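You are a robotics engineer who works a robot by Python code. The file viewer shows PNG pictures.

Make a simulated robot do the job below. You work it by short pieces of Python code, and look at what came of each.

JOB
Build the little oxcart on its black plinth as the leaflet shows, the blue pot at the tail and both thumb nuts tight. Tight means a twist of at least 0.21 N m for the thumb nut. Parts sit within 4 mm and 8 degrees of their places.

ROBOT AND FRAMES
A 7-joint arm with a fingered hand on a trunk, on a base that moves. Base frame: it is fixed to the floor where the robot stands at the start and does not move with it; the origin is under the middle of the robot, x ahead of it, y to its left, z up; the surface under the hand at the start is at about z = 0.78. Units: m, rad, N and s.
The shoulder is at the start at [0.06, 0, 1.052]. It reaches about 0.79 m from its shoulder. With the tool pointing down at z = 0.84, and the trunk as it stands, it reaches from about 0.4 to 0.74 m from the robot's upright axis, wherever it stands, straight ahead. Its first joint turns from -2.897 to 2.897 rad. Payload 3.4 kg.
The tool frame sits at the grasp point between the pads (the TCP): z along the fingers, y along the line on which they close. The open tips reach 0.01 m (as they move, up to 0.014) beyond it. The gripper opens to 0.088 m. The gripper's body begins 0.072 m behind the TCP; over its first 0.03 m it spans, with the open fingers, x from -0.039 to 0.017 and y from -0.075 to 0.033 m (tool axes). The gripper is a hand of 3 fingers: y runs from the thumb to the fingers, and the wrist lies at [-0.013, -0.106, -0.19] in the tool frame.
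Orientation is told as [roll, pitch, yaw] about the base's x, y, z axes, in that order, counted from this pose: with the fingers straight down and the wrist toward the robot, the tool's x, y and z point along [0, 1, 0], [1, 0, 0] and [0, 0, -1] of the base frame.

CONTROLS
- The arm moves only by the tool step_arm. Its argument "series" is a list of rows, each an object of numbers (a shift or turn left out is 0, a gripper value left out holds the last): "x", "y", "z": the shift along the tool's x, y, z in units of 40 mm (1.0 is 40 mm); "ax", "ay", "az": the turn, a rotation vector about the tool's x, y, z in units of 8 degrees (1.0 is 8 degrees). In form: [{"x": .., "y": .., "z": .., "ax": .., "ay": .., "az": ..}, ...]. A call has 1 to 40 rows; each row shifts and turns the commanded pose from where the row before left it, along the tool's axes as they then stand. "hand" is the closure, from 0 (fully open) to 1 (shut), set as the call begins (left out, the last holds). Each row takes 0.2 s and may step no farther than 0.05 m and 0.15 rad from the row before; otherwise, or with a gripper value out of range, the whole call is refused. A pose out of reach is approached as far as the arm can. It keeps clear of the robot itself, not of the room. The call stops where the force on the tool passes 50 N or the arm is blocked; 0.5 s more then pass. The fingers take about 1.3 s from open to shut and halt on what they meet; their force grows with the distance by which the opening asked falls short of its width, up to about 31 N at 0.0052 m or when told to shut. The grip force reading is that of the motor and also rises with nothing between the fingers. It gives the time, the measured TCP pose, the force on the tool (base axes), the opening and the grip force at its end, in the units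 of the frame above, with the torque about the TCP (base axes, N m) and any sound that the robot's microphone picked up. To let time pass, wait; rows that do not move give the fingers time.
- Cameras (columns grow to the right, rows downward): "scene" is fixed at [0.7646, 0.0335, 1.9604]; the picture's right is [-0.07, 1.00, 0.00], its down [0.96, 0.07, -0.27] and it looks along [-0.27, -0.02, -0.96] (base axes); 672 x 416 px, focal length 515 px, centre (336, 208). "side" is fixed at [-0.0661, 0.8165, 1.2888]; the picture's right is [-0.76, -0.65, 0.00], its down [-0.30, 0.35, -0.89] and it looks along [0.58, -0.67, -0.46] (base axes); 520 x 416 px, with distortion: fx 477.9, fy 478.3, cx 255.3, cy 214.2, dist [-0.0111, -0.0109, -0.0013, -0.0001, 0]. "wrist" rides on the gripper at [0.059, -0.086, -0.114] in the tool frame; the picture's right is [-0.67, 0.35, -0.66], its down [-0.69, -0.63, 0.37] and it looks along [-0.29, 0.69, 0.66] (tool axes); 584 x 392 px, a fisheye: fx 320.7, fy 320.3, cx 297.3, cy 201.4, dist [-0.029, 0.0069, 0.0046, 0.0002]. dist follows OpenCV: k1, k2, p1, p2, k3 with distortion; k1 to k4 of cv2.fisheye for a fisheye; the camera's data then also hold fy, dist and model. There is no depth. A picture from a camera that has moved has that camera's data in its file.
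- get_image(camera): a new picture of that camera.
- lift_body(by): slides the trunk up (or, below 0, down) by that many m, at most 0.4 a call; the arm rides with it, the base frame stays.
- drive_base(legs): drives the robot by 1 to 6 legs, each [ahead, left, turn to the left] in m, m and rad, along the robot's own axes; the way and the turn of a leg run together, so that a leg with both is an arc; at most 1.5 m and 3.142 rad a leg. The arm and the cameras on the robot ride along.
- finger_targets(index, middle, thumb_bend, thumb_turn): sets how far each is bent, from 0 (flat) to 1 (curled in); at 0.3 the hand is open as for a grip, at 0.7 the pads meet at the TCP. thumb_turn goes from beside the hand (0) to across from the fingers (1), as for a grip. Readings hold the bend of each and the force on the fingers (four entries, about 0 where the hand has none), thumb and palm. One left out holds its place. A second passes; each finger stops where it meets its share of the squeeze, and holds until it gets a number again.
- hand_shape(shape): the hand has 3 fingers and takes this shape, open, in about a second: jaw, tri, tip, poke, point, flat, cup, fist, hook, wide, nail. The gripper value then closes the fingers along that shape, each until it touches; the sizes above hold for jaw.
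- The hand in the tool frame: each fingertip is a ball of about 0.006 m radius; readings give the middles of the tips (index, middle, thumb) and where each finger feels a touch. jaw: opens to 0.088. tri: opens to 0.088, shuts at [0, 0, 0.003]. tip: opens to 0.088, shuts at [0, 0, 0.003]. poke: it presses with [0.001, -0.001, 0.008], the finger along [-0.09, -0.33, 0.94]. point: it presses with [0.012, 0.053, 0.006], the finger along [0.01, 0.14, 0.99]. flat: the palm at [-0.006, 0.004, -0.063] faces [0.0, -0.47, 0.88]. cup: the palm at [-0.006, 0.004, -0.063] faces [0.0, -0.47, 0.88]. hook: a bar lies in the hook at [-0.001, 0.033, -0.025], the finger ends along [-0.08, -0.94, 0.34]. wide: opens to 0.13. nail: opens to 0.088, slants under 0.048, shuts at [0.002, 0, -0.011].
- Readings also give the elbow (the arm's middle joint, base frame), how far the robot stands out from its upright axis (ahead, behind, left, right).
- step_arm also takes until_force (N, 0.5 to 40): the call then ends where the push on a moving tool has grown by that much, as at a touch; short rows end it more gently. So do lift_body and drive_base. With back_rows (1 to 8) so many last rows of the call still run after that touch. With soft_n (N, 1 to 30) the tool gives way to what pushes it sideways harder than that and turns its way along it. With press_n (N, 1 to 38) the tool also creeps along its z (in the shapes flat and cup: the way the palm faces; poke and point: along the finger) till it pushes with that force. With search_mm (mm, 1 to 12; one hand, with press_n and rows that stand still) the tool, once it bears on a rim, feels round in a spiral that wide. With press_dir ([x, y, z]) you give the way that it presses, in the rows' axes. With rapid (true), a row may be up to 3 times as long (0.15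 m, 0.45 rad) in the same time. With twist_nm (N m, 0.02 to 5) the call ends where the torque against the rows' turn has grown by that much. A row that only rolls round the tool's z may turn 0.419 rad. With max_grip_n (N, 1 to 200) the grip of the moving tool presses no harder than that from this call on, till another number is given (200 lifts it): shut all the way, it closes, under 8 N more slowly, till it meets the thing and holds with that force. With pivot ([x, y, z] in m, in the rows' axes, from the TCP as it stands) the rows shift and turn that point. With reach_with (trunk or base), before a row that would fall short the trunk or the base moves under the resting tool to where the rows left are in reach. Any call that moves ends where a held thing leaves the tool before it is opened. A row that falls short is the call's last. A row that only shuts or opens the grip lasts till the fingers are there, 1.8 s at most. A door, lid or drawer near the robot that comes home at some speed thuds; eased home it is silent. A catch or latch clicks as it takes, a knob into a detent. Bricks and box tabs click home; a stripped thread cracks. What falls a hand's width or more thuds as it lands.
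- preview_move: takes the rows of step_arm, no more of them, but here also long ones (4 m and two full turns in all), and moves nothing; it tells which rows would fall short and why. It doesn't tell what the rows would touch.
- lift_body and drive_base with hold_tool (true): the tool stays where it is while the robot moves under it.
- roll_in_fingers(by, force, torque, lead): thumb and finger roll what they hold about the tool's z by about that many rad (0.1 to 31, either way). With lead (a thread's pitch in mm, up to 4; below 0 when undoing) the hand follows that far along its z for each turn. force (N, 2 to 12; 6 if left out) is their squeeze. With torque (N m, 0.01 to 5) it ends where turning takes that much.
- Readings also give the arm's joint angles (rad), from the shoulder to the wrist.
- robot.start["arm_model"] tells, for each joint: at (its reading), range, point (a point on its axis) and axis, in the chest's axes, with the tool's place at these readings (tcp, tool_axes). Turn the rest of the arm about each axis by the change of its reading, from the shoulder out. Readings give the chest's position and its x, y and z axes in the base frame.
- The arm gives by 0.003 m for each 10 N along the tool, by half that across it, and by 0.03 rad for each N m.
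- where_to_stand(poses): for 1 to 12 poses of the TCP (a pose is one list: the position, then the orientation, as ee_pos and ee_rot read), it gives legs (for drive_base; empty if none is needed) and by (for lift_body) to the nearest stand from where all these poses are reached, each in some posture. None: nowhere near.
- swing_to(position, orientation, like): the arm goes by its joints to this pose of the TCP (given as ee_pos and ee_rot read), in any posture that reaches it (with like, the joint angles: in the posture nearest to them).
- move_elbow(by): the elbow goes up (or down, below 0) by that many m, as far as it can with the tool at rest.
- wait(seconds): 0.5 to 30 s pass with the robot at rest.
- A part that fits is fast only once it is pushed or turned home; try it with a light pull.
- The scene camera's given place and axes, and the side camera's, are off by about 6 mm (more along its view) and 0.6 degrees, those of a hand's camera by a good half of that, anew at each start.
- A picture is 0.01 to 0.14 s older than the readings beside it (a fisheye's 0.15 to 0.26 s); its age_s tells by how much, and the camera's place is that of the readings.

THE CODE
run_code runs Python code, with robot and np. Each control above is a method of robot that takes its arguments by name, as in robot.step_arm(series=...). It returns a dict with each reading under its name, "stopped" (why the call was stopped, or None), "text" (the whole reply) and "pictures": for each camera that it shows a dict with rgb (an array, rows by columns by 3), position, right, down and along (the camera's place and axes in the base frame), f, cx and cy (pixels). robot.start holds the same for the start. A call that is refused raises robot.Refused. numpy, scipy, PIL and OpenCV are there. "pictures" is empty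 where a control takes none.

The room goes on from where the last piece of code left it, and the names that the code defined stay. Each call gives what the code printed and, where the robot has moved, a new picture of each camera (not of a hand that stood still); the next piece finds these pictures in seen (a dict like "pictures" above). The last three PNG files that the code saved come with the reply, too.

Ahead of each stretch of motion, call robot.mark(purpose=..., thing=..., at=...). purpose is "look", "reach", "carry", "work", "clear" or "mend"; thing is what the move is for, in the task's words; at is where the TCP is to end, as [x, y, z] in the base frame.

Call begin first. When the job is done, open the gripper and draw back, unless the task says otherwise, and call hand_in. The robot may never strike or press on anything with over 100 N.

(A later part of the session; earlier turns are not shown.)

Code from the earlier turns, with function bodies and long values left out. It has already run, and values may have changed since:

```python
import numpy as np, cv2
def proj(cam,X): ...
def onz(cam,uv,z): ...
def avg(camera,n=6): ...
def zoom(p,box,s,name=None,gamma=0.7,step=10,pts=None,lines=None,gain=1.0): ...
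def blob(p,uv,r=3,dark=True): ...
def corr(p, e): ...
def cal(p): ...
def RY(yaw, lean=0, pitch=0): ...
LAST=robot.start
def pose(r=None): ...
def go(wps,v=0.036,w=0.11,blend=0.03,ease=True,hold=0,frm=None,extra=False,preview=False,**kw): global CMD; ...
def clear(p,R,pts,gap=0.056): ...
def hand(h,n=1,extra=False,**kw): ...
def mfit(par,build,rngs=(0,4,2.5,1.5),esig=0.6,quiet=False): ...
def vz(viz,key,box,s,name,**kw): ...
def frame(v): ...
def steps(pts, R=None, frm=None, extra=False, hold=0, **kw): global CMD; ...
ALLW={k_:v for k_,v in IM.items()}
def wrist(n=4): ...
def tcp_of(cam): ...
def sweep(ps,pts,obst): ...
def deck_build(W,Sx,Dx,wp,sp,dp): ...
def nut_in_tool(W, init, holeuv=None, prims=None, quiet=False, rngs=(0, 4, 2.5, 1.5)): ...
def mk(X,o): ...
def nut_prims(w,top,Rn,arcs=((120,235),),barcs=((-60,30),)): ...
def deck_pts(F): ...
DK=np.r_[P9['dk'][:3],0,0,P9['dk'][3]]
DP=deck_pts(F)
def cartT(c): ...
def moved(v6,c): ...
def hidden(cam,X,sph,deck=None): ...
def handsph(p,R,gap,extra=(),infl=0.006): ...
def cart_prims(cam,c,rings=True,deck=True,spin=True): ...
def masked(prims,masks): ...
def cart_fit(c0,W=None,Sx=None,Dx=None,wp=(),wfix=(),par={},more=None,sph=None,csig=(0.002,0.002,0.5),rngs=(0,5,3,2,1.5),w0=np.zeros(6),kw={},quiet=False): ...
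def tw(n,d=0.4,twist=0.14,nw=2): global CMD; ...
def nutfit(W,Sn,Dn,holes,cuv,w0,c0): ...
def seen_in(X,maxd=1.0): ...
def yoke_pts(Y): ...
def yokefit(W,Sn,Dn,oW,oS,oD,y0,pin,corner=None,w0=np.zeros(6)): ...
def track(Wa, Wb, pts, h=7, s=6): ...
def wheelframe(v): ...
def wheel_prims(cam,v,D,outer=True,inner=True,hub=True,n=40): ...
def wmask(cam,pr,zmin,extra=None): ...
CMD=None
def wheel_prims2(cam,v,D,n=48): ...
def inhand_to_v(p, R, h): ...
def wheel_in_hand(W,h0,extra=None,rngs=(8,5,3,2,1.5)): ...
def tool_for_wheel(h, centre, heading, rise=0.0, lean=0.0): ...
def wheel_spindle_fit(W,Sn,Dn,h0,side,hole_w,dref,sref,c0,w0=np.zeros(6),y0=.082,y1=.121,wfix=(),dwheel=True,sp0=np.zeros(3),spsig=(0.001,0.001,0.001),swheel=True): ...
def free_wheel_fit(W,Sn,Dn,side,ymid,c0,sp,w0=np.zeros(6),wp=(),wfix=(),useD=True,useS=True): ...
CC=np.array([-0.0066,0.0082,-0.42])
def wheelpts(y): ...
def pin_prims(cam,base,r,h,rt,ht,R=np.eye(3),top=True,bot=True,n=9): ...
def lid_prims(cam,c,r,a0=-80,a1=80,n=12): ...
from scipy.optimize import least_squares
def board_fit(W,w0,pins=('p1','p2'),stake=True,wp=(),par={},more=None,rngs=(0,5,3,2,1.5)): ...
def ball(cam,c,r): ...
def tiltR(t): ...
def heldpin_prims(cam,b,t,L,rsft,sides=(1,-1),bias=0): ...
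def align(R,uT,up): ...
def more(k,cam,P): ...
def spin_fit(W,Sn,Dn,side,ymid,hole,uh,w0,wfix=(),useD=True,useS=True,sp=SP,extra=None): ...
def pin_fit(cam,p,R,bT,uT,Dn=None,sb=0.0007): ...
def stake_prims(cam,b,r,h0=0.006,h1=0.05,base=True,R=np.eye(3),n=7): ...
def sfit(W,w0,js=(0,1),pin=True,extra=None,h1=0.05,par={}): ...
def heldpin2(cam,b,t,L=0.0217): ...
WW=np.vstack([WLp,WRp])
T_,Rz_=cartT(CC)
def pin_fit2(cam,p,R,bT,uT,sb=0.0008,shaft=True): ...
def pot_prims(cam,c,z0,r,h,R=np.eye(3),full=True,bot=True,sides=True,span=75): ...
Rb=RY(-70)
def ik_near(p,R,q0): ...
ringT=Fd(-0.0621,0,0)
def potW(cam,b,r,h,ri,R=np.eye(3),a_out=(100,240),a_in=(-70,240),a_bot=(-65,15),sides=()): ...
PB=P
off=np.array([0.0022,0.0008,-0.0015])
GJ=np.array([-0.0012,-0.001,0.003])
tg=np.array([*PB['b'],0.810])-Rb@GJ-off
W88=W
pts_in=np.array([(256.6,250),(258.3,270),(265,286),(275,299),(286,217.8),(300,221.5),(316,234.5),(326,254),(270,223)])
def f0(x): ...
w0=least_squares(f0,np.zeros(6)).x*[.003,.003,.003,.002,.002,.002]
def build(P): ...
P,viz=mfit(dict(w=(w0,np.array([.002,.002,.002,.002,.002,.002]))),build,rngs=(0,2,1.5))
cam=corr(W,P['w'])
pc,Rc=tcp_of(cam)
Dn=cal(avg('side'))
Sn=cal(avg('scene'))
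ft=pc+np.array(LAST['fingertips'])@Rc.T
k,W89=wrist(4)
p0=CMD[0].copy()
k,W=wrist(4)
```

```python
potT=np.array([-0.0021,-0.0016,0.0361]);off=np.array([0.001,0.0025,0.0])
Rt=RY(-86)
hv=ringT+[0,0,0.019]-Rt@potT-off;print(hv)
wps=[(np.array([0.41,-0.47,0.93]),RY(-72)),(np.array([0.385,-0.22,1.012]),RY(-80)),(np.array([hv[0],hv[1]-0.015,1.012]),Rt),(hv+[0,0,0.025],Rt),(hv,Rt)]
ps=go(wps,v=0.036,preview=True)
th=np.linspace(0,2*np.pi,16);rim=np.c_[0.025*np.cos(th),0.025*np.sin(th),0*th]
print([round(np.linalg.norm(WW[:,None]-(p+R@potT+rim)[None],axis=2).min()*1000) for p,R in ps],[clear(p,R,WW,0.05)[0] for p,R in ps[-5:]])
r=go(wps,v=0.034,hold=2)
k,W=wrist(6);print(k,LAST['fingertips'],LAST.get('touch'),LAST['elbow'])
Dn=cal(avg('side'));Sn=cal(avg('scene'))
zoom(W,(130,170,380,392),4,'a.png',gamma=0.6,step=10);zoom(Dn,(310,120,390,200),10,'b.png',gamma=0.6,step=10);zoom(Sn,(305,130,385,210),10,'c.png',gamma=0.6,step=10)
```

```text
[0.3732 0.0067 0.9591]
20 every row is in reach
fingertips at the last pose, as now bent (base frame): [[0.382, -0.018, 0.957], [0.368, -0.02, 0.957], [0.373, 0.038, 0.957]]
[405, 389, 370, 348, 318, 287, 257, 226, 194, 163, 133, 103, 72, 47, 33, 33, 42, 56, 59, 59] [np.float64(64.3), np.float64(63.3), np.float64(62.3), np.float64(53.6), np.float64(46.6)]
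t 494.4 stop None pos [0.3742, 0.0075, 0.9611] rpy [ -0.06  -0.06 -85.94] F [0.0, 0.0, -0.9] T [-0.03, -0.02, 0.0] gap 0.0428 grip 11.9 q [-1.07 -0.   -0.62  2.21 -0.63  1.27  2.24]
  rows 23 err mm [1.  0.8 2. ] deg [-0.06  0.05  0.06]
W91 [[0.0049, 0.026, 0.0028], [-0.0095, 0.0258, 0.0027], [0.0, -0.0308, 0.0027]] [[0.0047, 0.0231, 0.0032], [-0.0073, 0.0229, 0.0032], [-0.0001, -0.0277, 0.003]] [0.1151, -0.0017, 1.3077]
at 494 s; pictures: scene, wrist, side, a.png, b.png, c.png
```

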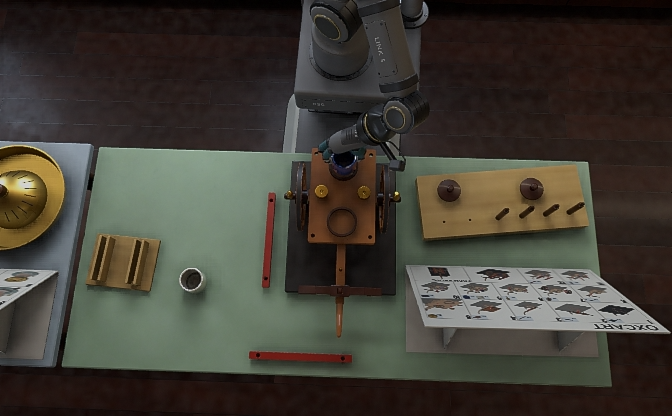

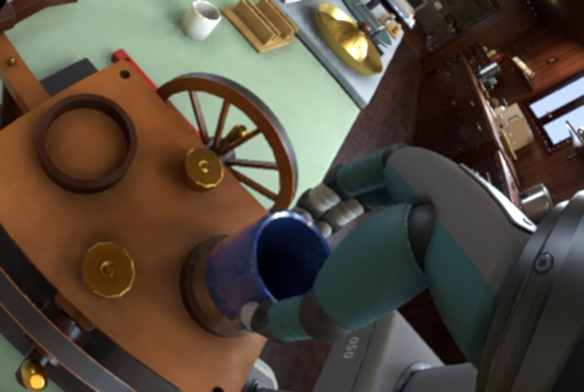

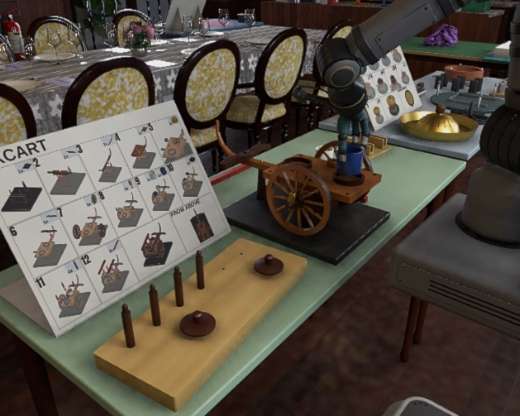

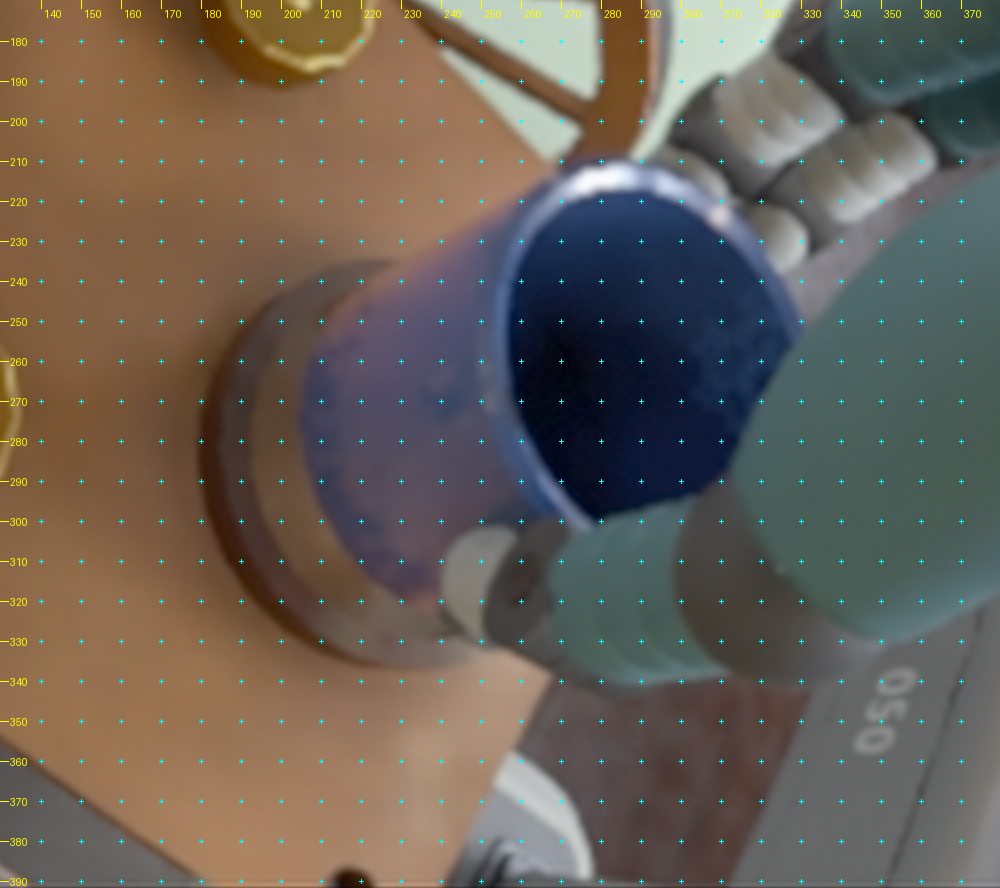

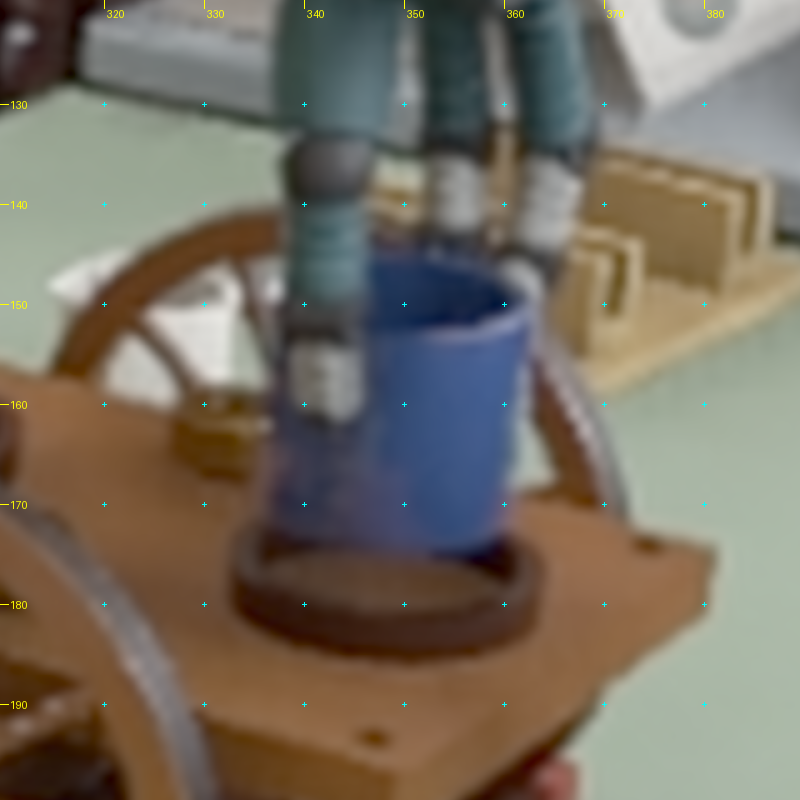

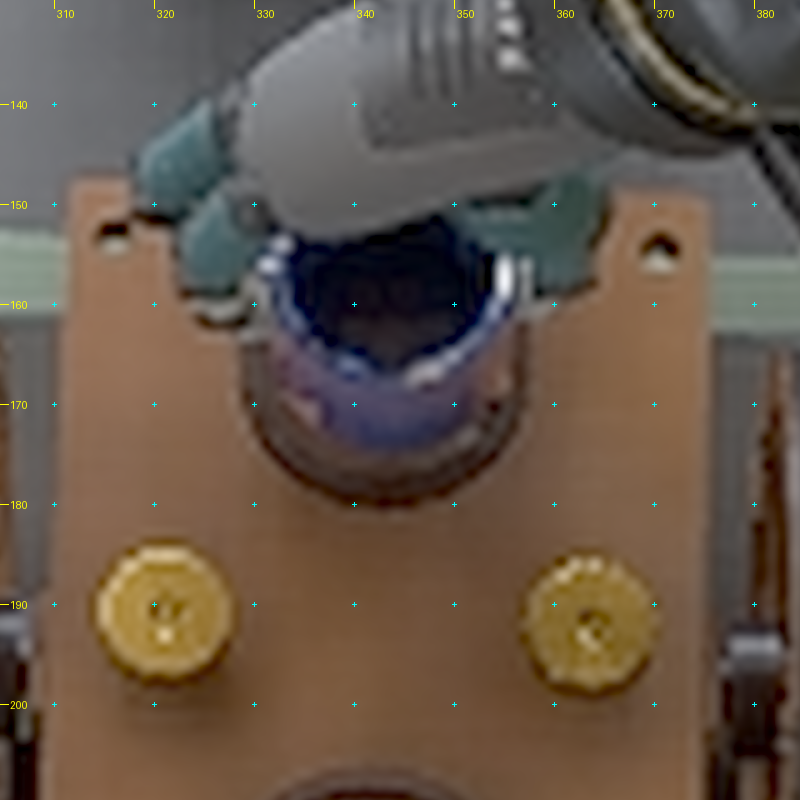

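```python
W91=W;S91=Sn;D91=Dn
def pot_cart_fit(W,Sn,Dn,potT,w0,wp=(),a_in=(215,390),a_bot=(-70,50),dsides=(1,),useD=True,sph=None):
    p,R=pose()
    if sph is None: sph=handsph(p,R,LAST['finger_gap'],extra=[(p+R@(potT*[1,1,z]),0.03) for z in (0.9,0.5,0.1)])
    def more(k,cam,P):
        pw,Rw=tcp_of(corr(W,P['w']));b=pw+Rw@P['pt'];Rp=tiltR(P['t'])
        if k=='W': return potW(cam,b,PB['r'],PB['h'],PB['ri'],Rp,a_out=None,a_in=a_in,a_bot=a_bot)
        if k=='D' and useD: return potW(cam,b,PB['r'],PB['h'],PB['ri'],Rp,a_out=None,a_in=None,a_bot=(-60,60),sides=dsides)
        return []
    P,viz=cart_fit(CC,W,Sn,Dn,wp=wp,par=dict(pt=(potT,0.0007),t=(np.zeros(2),1.0)),more=more,sph=sph,csig=(0.0005,0.0005,0.15),w0=w0,kw=dict(spin=False),rngs=(0,4,2.5,2,1.5))
    P['b']=P['p']+P['R']@P['pt'];F_,_=frame(moved(DK,P['c']));P['rT']=F_(-0.0621,0,0);P['rF']=F_(0.0621,0,0)
    print('bottom',P['b'],'to tail',(P['rT']-P['b'])*1000,'to front',(P['rF']-P['b'])*1000);return P,viz
u3=blob(W,(124,74),7);print(u3,proj(W,T_(DP['3'])))
P,viz=pot_cart_fit(W,Sn,Dn,potT,np.array([-0.001,0,0,0,0,0]),wp=[(DP['3'],u3,0.6)])
vz(viz,'W',(0,30,380,392),2.8,'a.png');vz(viz,'D',(310,130,390,200),11,'b.png')
```

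```text
(np.float64(124.72), np.float64(74.12)) [[125.3479  69.4572]]
W [0.28, 0.1, 0.25, -0.46, 0.12, -0.07, 0.82, -0.03, -1.27, [-0.1, -0.6], 0.0, 0.04]
S [0.0, 0.19, 0.37, -0.15, 0.25, 0.22, -0.99, -0.66, -0.81]
D [-0.18, -0.38, -0.62, -0.28, -0.43, 0.06, -0.02, 0.02, 1.45, -0.21]
  c [-0.0066  0.0079 -0.211 ] +- [0.0002 0.0002 0.0836]
  pt [-0.0014 -0.0007  0.0373] +- [0.0002 0.0003 0.0004]
  t [ 0.0835 -0.9139] +- [0.2975 0.263 ]
  w [ 0.0022 -0.002  -0.0037 -0.0042 -0.002   0.004 ] +- [0.0004 0.0004 0.0003 0.0016 0.0018 0.0014]
tcp [0.3754 0.0087 0.9644] [  0.03   0.14 -86.21] vs cmd [2.2 2.1 5.3] vs read [1.2 1.2 3.3]
bottom [0.374  0.0095 0.9271] to tail [ -1.9502   0.643  -23.0993] to front [122.1487   5.6538 -23.0993]
at 494 s; pictures: a.png, b.png
```

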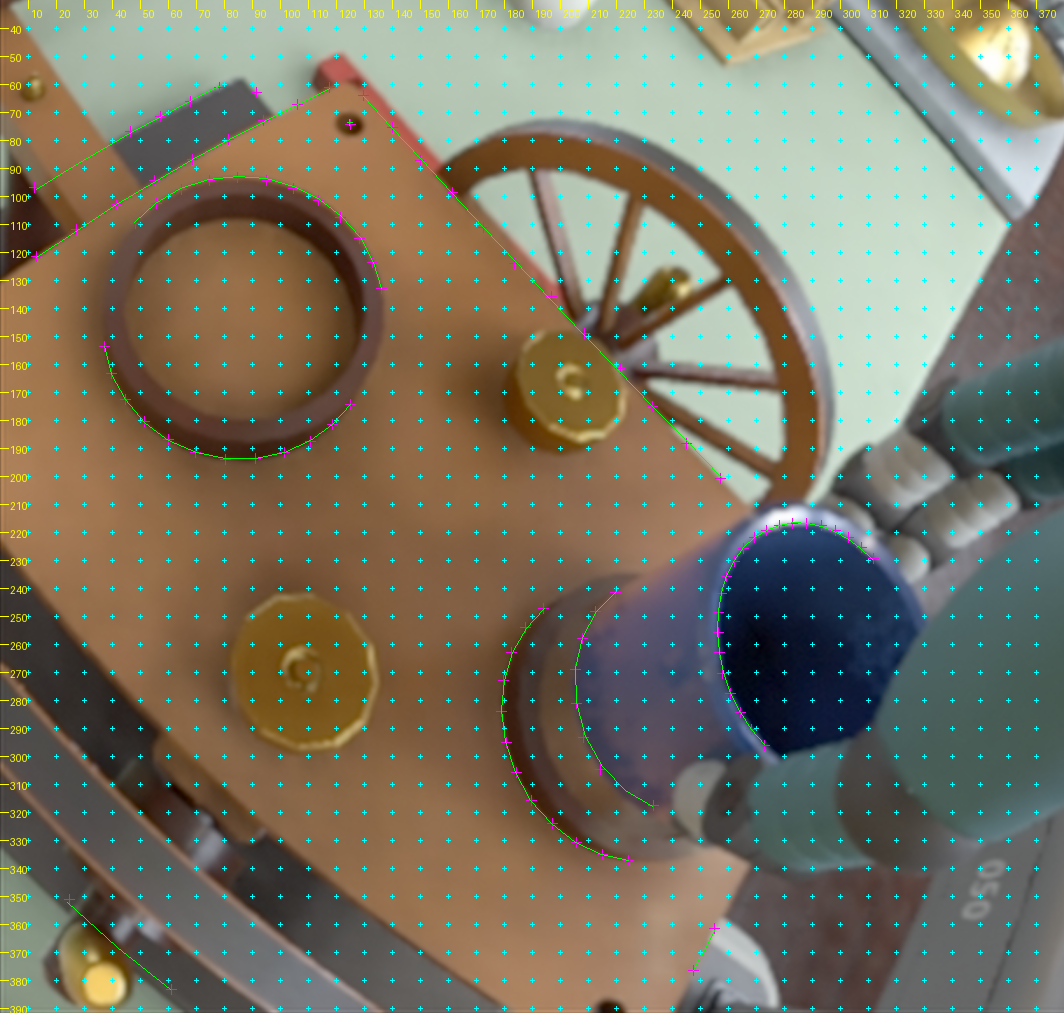

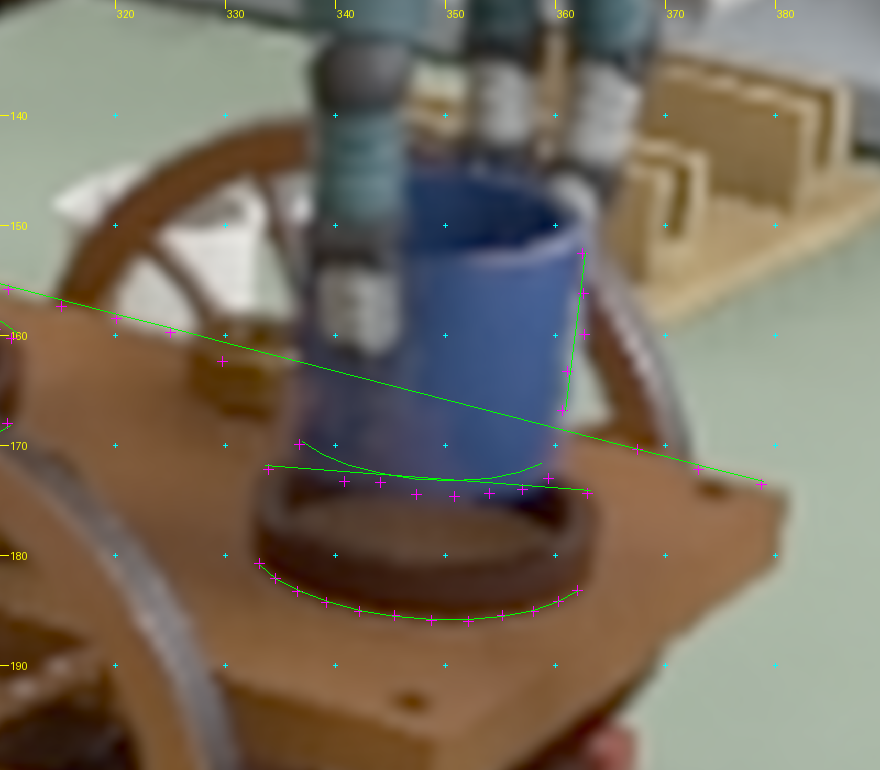

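```python
p0=CMD[0].copy()+[-0.0017,0.0006,0];PT0=P
r=steps([p0+[0,0,-z] for z in (0.003,0.006,0.008,0.010,0.012,0.014,0.016,0.018,0.0195,0.021,0.022,0.023,0.024)],hold=2,until_force=3.0)
k,W=wrist(4);print(k,LAST['fingertips'],LAST.get('touch'))
Dn=cal(avg('side'));Sn=cal(avg('scene'))
zoom(W,(170,180,380,370),4,'a.png',gamma=0.6,step=10);zoom(Dn,(310,120,390,200),10,'b.png',gamma=0.6,step=10);zoom(Sn,(305,130,385,210),10,'c.png',gamma=0.6,step=10)
```

```text
t 496.8 stop stopped in row 10: the force on the tool changed by as much as was asked; the commanded pose now lies on the row's line, as far along as the tool got pos [0.373, 0.0077, 0.9437] rpy [  0.06   0.06 -85.89] F [1.2, -0.6, 0.7] T [-0.01, 0.0, -0.01] gap 0.0431 grip 11.8 q [-1.06  0.03 -0.62  2.24 -0.62  1.22  2.26]
  err mm [1.5 0.4 8.6] ff [8.2, 4.2, 0.1, 0.0, 11.3, 0.0] meanF None
W92 [[0.0049, 0.026, 0.0028], [-0.0099, 0.0275, 0.0025], [0.0, -0.0308, 0.0027]] [[0.0043, 0.0233, 0.0029], [-0.0075, 0.0233, 0.0027], [0.0001, -0.0266, 0.0016]]
at 497 s; pictures: scene, wrist, side, a.png, b.png, c.png
```

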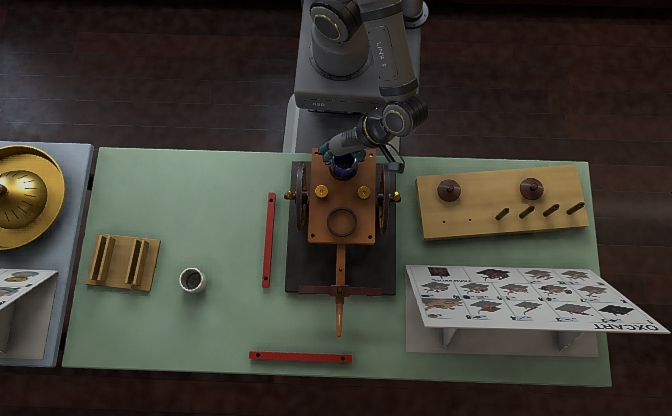

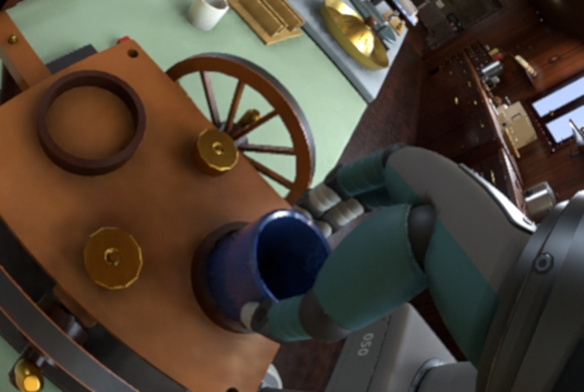

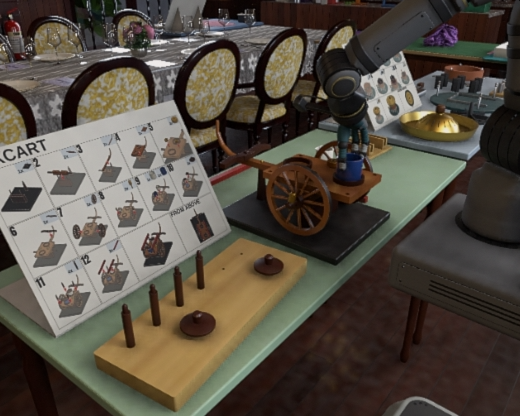

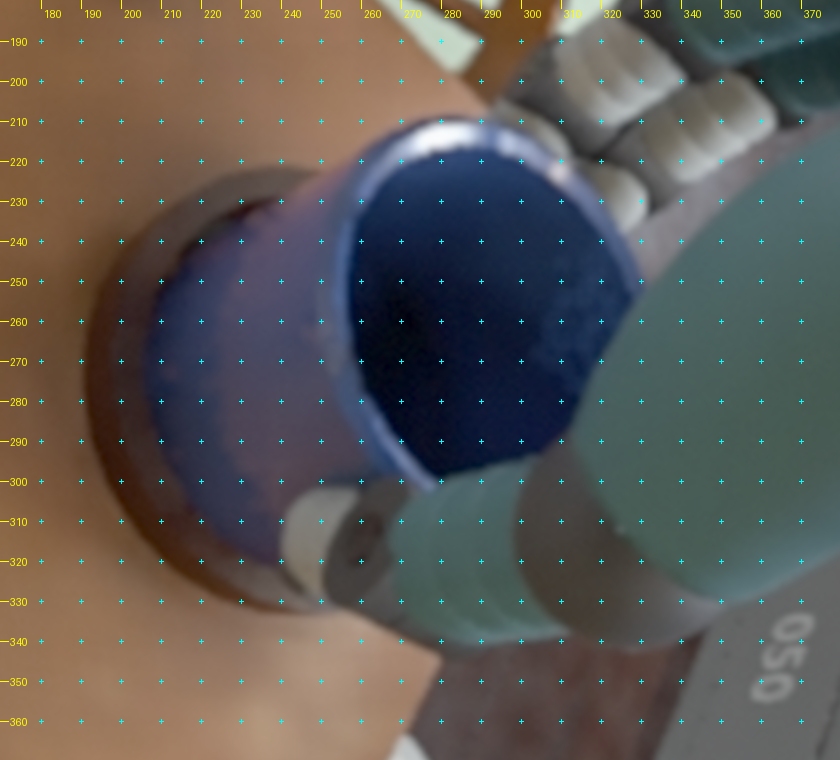

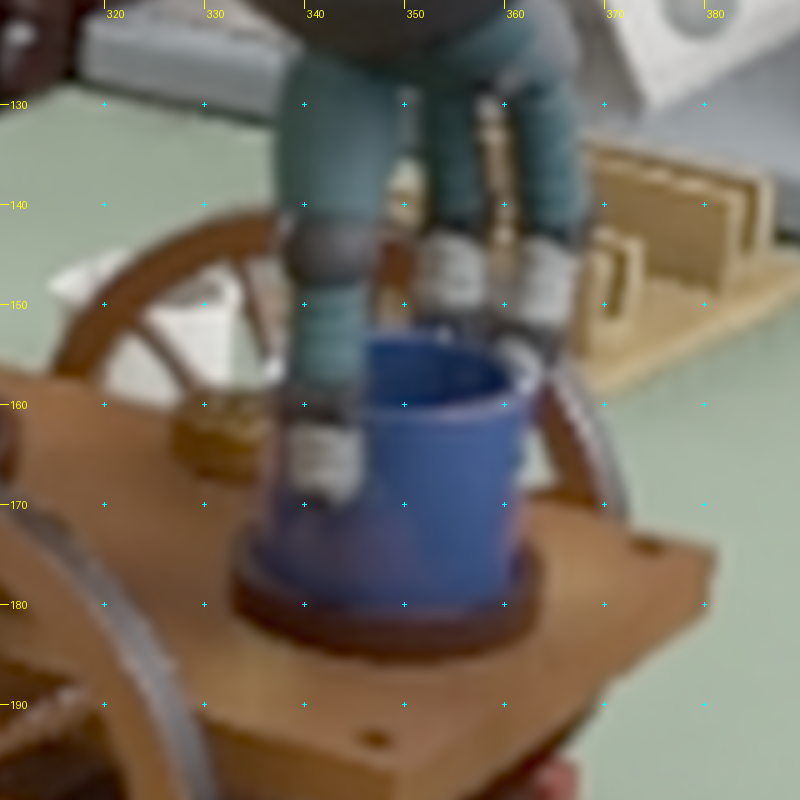

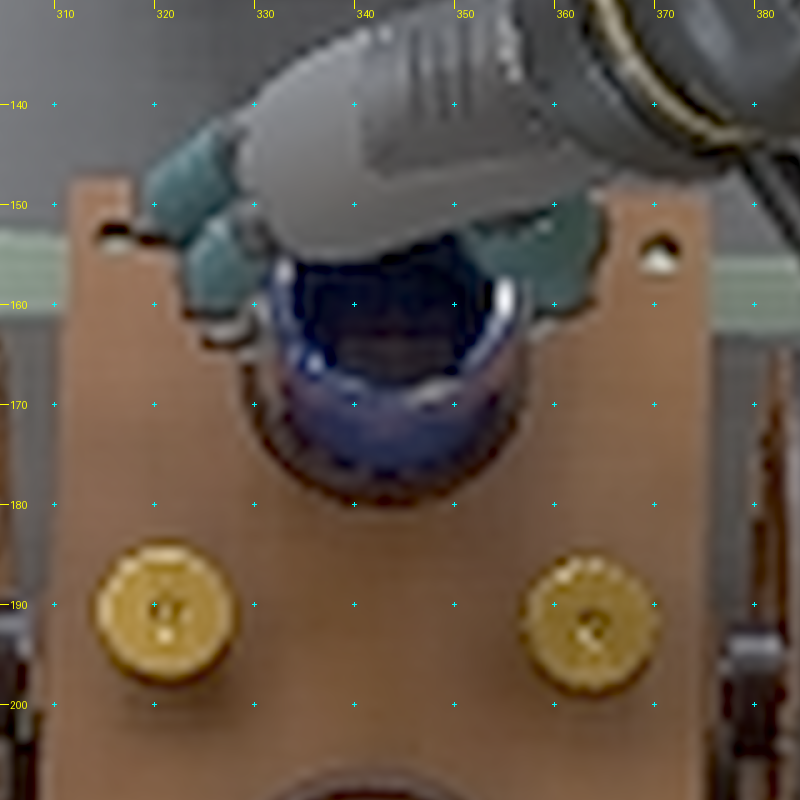

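```python
p,R=pose()
r=steps([p+[0,0,-z] for z in (0.001,0.002,0.003,0.004,0.005,0.006)],frm=(p,R),hold=2,until_force=4.0)
print(LAST['fingertips'],LAST.get('touch'))
Dn=cal(avg('side'));zoom(Dn,(310,120,390,200),10,'b.png',gamma=0.6,step=10)
k,W=wrist(4);print(k,track(ALLW['W92'],W,{'rim':(280,214),'rim2':(257,255),'nut':(113,258),'nut2':(217,149)},s=8))
```

```text
t 498.3 stop stopped in row 5: the force on the tool changed by as much as was asked; the commanded pose now lies on the row's line, as far along as the tool got pos [0.3734, 0.0076, 0.9432] rpy [ -0.06   0.   -85.94] F [0.3, -1.5, 1.6] T [0.0, 0.02, 0.02] gap 0.0431 grip 12.2 q [-1.06  0.04 -0.62  2.24 -0.62  1.21  2.26]
  err mm [ 0.4 -0.1  5.5] ff [8.2, 4.2, 0.0, 0.1, 11.6, 0.0] meanF None
[[0.0056, 0.0276, 0.0022], [-0.0099, 0.0275, 0.0025], [0.0, -0.0308, 0.0027]] [[0.005, 0.0227, 0.0031], [-0.0075, 0.023, 0.0031], [0.0003, -0.027, 0.0028]]
W93 {'rim': (np.float64(278.75), np.float64(213.75)), 'rim2': (np.float64(255.5), np.float64(251.75)), 'nut': (np.float64(114.0), np.float64(259.25)), 'nut2': (np.float64(218.25), np.float64(149.5))}
at 498 s; pictures: scene, wrist, side, b.png
```

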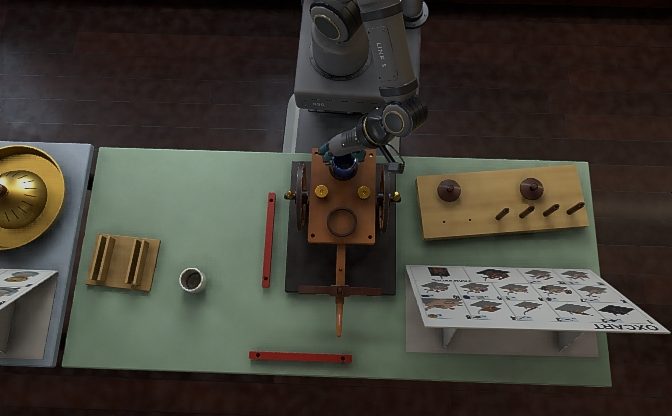

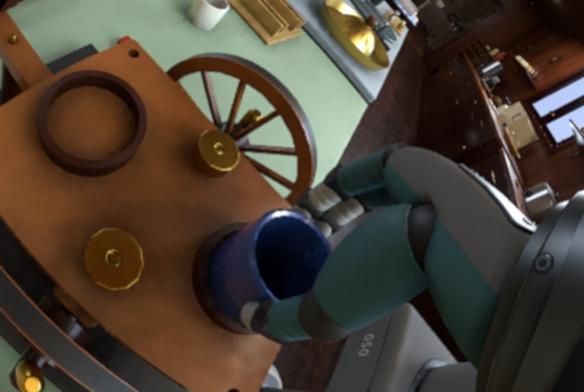

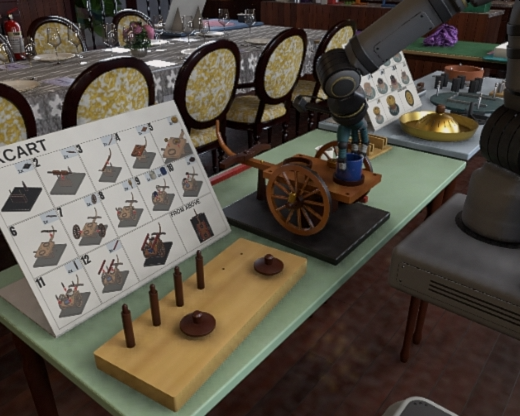

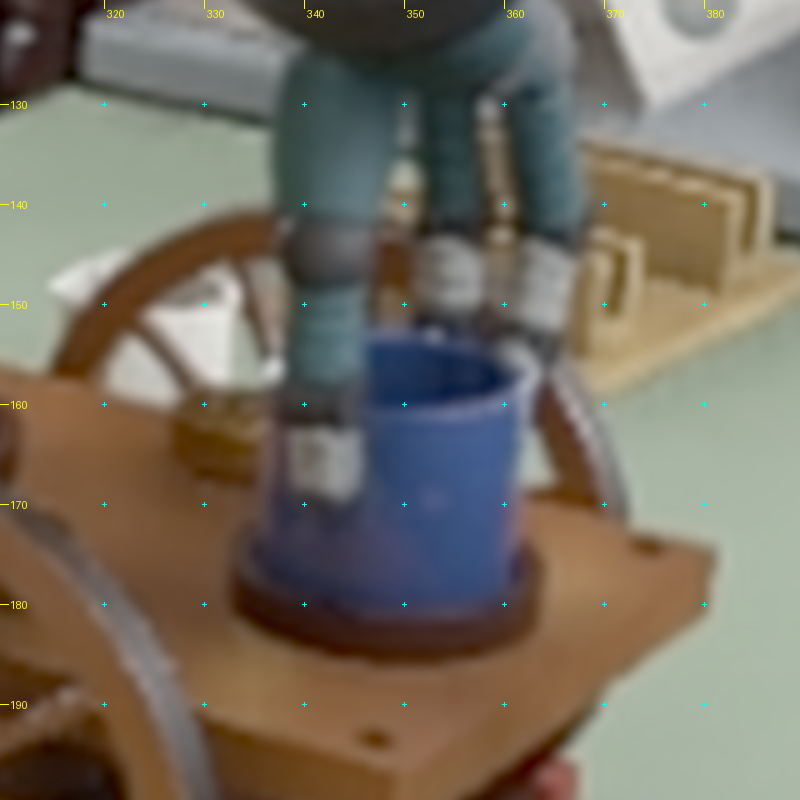

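```python
robot.mark(purpose='clear',thing='blue pot',at=[0.373,0.008,0.985])
r=hand(0.2,n=2)
p,R=pose()
Rw=RY(-30);off=np.array([0.0015,0.002,0.0005])
wp_=np.array([0.6315,-0.3078,0.811]);tg=wp_-Rw@GJ-off;print(tg)
wps=[(p+[0,0,0.035],R),(np.array([0.42,-0.03,1.0]),RY(-75)),(np.array([0.57,-0.22,0.965]),RY(-40)),(tg+[0,0,0.07],Rw),(tg+[0,0,0.035],Rw)]
ps=go(wps,frm=(p,R),preview=True,blend=0.02)
bp=np.vstack([ringT+rim+[0,0,0.046],WW]);print([clear(a,b,bp,0.07)[0] for a,b in ps])
robot.mark(purpose='reach',thing='white pot',at=[float(v) for v in tg])
r=go(wps,frm=(p,R),hold=2,blend=0.02,hand=0.15)
k,W=wrist(6);print(k,LAST['elbow'])
Dn=cal(avg('side'));Sn=cal(avg('scene'))
zoom(W,(150,190,350,370),5,'a.png',step=10);zoom(Dn,(310,120,390,200),10,'b.png',gamma=0.6,step=10);zoom(Sn,(305,130,385,210),10,'c.png',gamma=0.6,step=10)
```

```text
t 499.6 stop None pos [0.374, 0.0085, 0.9449] rpy [ -0.06  -0.11 -85.94] F [-0.3, 0.9, -0.1] T [-0.01, -0.03, 0.0] gap 0.0722 grip 0.1 q [-1.06  0.04 -0.62  2.24 -0.62  1.21  2.26]
[ 0.6315 -0.3093  0.8135]
16 every row is in reach
fingertips at the last pose, as now bent (base frame): [[0.668, -0.326, 0.843], [0.661, -0.338, 0.843], [0.594, -0.289, 0.844]]
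[np.float64(8.5), np.float64(23.9), np.float64(34.9), np.float64(37.8), np.float64(46.5), np.float64(29.1), np.float64(29.1), np.float64(47.9), np.float64(73.8), np.float64(102.6), np.float64(127.8), np.float64(135.7), np.float64(140.3), np.float64(149.9), np.float64(146.4), np.float64(141.5)]
t 503.6 stop None pos [0.6306, -0.3106, 0.8466] rpy [ -0.11   0.06 -30.08] F [-0.2, 0.6, -0.5] T [0.02, 0.0, -0.02] gap 0.0763 grip 0.0 q [ 0.44  0.96 -0.11  1.17  0.15  0.38 -0.06]
  rows 18 err mm [-0.9 -1.3 -1.9] deg [-0.07  0.11 -0.08]
W94 [0.2882, -0.1183, 1.1708]
at 504 s; pictures: scene, wrist, side, a.png, b.png, c.png
```

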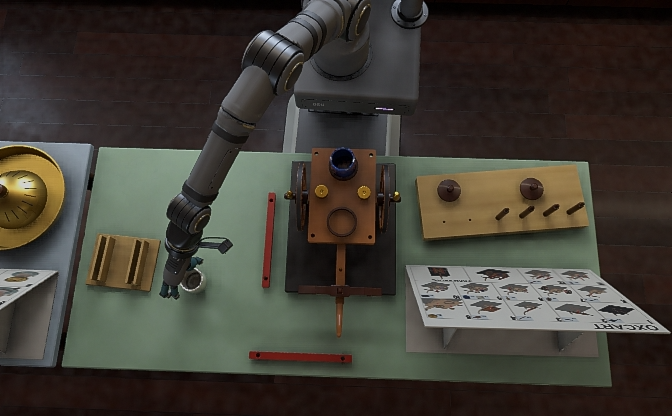

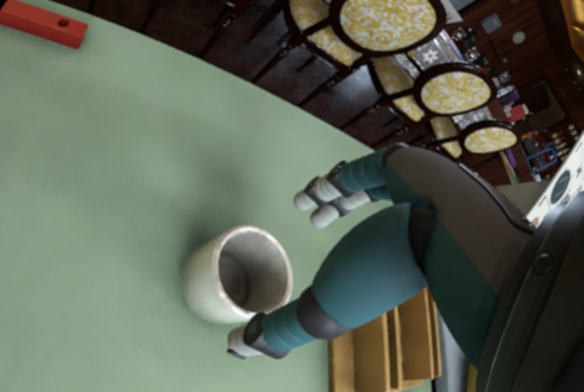

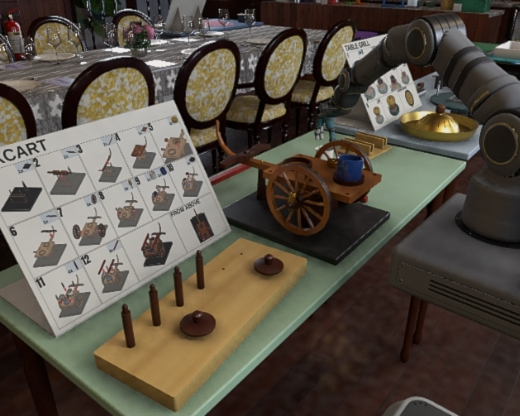

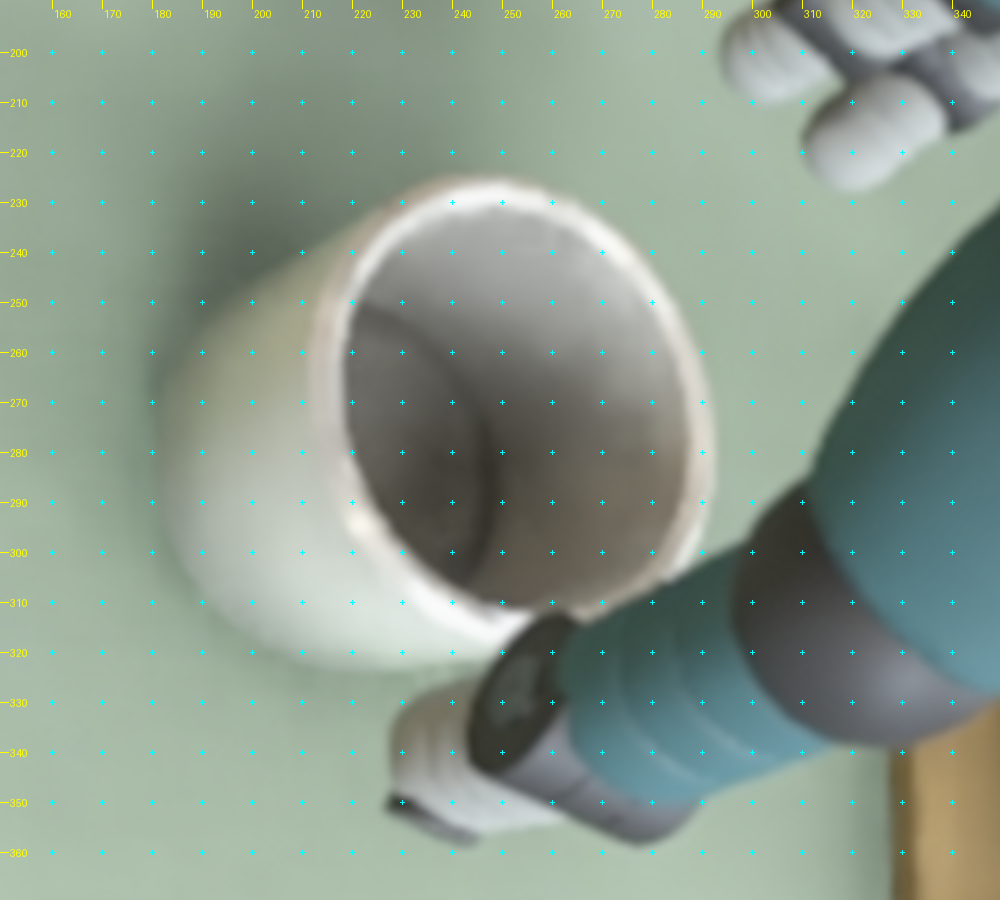

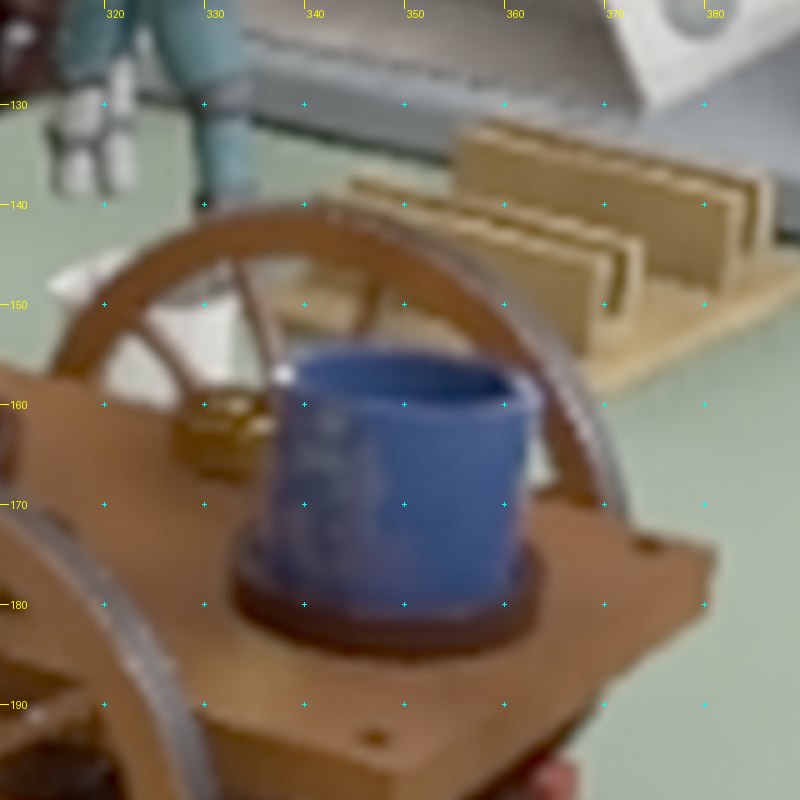

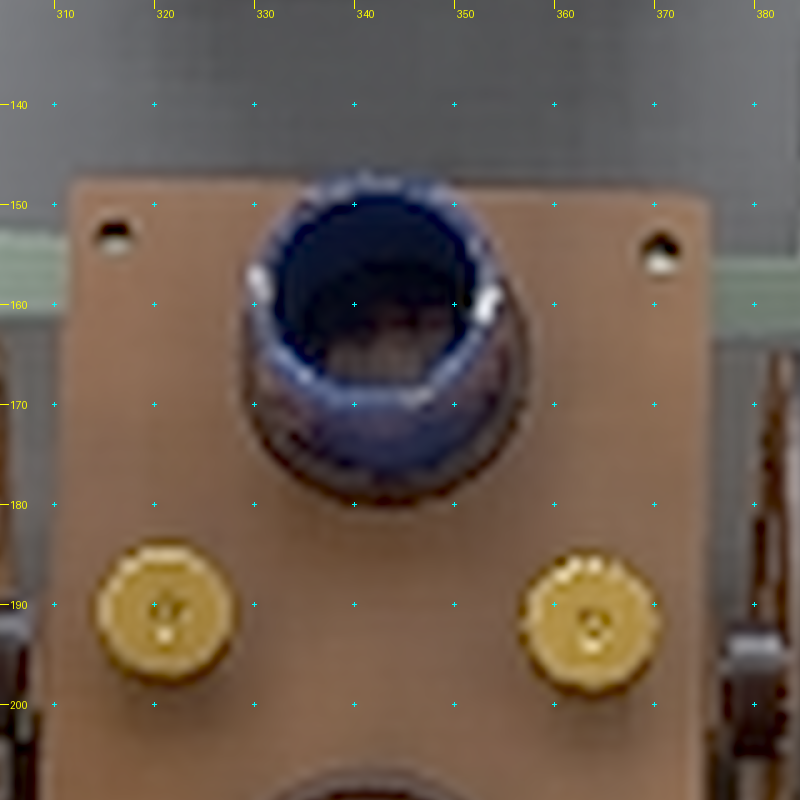

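```python
W94=W;S94=Sn;D94=Dn
pts_in=np.array([(218.3,262),(221,282),(230,298),(245,310),(250,231.5),(230,236.5),(270,242),(283,262),(287.5,283),(283,301)])
wp0=np.array([0.6315,-0.3078])
def f0(x):
    c=corr(W94,x*[.003,.003,.003,.002,.002,.002]);X=onz(c,pts_in,0.779+PB['h']);return np.r_[(np.linalg.norm(X[:,:2]-wp0,axis=1)-PB['ri'])/0.0003,x]
w0=least_squares(f0,np.zeros(6)).x*[.003,.003,.003,.002,.002,.002];print(w0)
def build(P):
    cam=corr(W,P['w']);b=[*wp0,0.779]
    return [('W',cam,potW(cam,b,PB['r'],PB['h'],PB['ri'],a_out=None,a_in=(130,425),a_bot=(-60,60)))]
P,viz=mfit(dict(w=(w0,np.array([.002,.002,.002,.002,.002,.002]))),build,rngs=(0,2,1.5))
cam=corr(W,P['w']);pc,Rc=tcp_of(cam);print(pc,(pc-CMD[0])*1000,'pot in tool',Rc.T@(np.array([*wp0,0.81])-pc));w94=P['w']
vz(viz,'W',(160,200,320,350),6,'a.png',gamma=1)
def rimfit(S,D,c0,z0):
    def build(P):
        o=[]
        for k,cam in (('S',S),('D',D)):
            if cam is None: continue
            Rp=tiltR(P['t']);b=np.array([*P['b'],P['z']])
            o.append((k,cam,potW(cam,b,P['r'],PB['h'],PB['ri'],Rp,a_out=(110,250) if k=='D' else None,a_in=(0,345) if k=='S' else (-50,50),a_bot=None,sides=(1,-1) if k=='D' else ())))
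        return o
    return mfit(dict(b=(np.array(c0[:2]),0.002),z=(z0,0.003),t=(np.zeros(2),0.3),r=(0.0255,0.0005)),build,rngs=(0,2,2,1.5))
P2,viz=rimfit(Sn,Dn,ringT,0.904);vz(viz,'S',(320,135,365,185),14,'b.png');vz(viz,'D',(325,145,375,190),14,'c.png');print(ringT)
```

```text
[-0.0001 -0.0025  0.0023  0.0012  0.0009  0.0005]
W [-0.05, 0.03]
  w [-0.0002 -0.0019  0.0031  0.0011  0.0013  0.0003] +- [0.0003 0.0004 0.0005 0.0019 0.0019 0.002 ]
[ 0.6326 -0.3098  0.8444] [ 1.1271 -0.5622 -4.1287] pot in tool [ 0.0013 -0.0019  0.0344]
S [-0.04]
D [-0.98, -0.55, -0.21, -0.08]
  b [0.3722 0.0077] +- [0.0003 0.0004]
  z 0.9069 +- 0.0003
  t [0.465 0.301] +- [0.2807 0.2821]
  r 0.0247 +- 0.0003
[0.372  0.0106 0.904 ]
at 504 s; pictures: a.png, b.png, c.png
```

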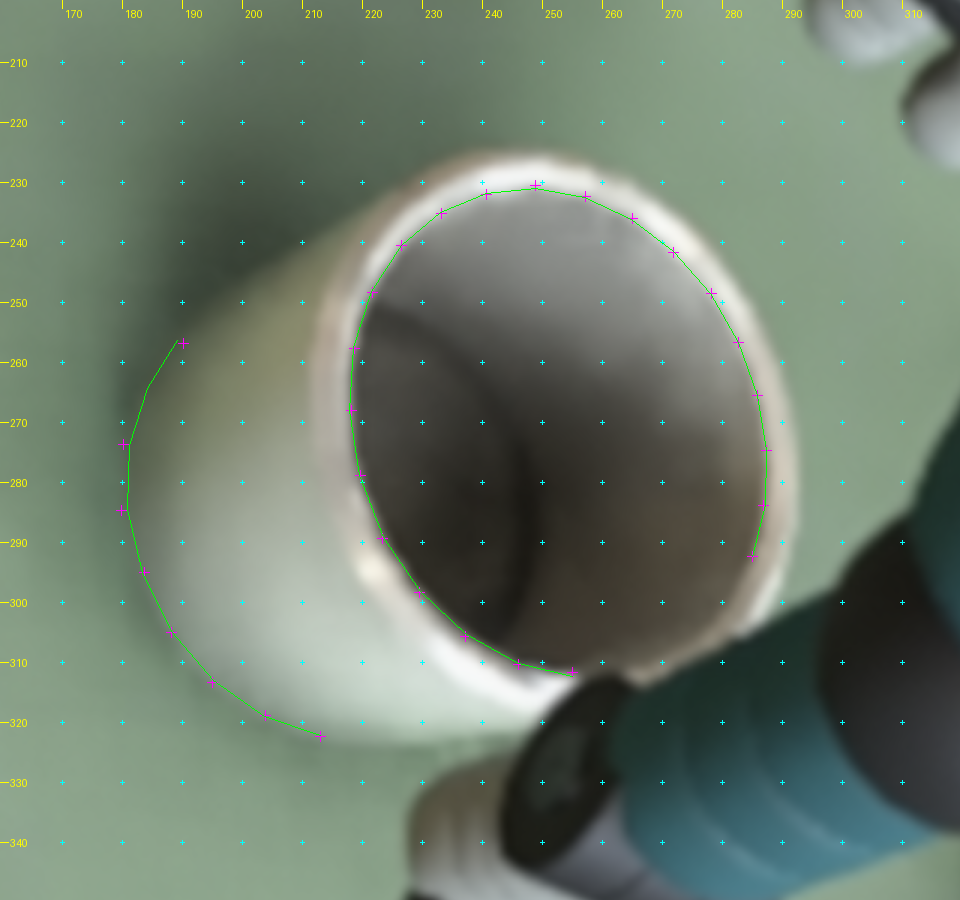

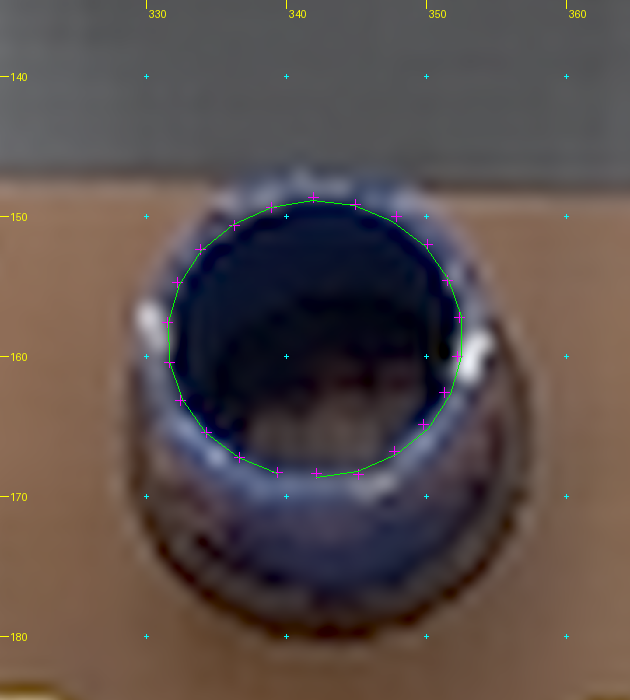

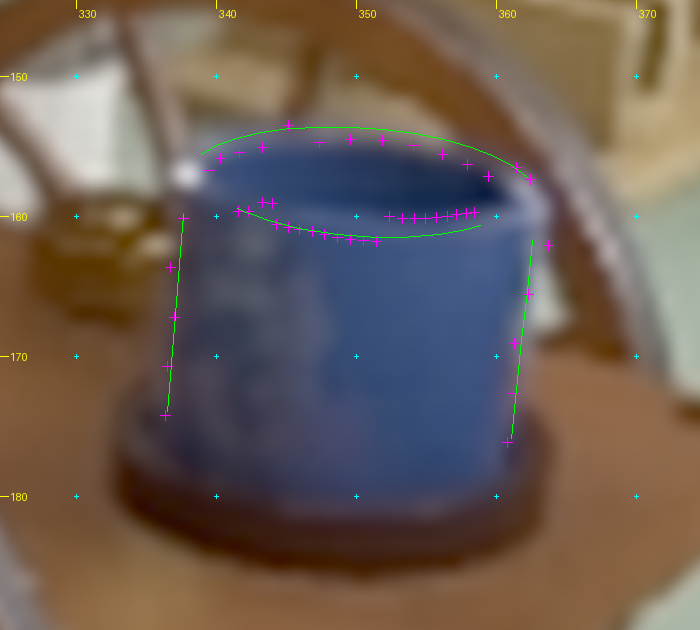

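```python
d=Rw@np.array([0.0028,-0.0004,0.0295]);p0=CMD[0].copy()
r=go([(p0+d*[1,1,0.45],Rw),(p0+d,Rw)],v=0.012,hold=1)
k,W=wrist(4);print(k)
def potfit_free(W,b,w0,pts_in=None,a_in=(175,400),a_bot=(-60,40)):
    if pts_in is not None:
        def f0(x):
            c=corr(W,x*[.003,.003,.003,.002,.002,.002]);X=onz(c,pts_in,b[2]+PB['h']);return np.r_[(np.linalg.norm(X[:,:2]-b[:2],axis=1)-PB['ri'])/0.0003,x]
        w0=least_squares(f0,np.zeros(6)).x*[.003,.003,.003,.002,.002,.002]
    def build(P):
        cam=corr(W,P['w']);return [('W',cam,potW(cam,b,PB['r'],PB['h'],PB['ri'],a_out=None,a_in=a_in,a_bot=a_bot))]
    P,viz=mfit(dict(w=(w0,np.array([.002,.002,.002,.002,.002,.002]))),build,rngs=(0,3,2,1.5))
    pc,Rc=tcp_of(corr(W,P['w']));print(pc,'bottom in tool',Rc.T@(b-pc));return Rc.T@(b-pc),viz
potT2,viz=potfit_free(W,np.array([*wp0,0.779]),w94)
vz(viz,'W',(190,170,380,370),4,'a.png',gamma=1)
```

```text
t 505.0 stop None pos [0.6318, -0.3075, 0.8182] rpy [ -0.11   0.11 -30.08] F [0.2, 0.9, 0.1] T [0.0, 0.01, 0.03] gap 0.0763 grip 0.0 q [ 0.44  1.02 -0.1   1.15  0.15  0.33 -0.06]
  rows 6 err mm [-0.7 -0.9 -0.8] deg [-0.04  0.16 -0.08]
W95
W [-0.02, -0.16]
  w [-0.0005 -0.0018  0.0017  0.0007  0.0016 -0.0003] +- [0.0003 0.0003 0.0005 0.0019 0.0018 0.0019]
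[ 0.6346 -0.3069  0.8168] bottom in tool [-0.0023 -0.0022  0.0378]
at 505 s; pictures: scene, wrist, side, a.png
```

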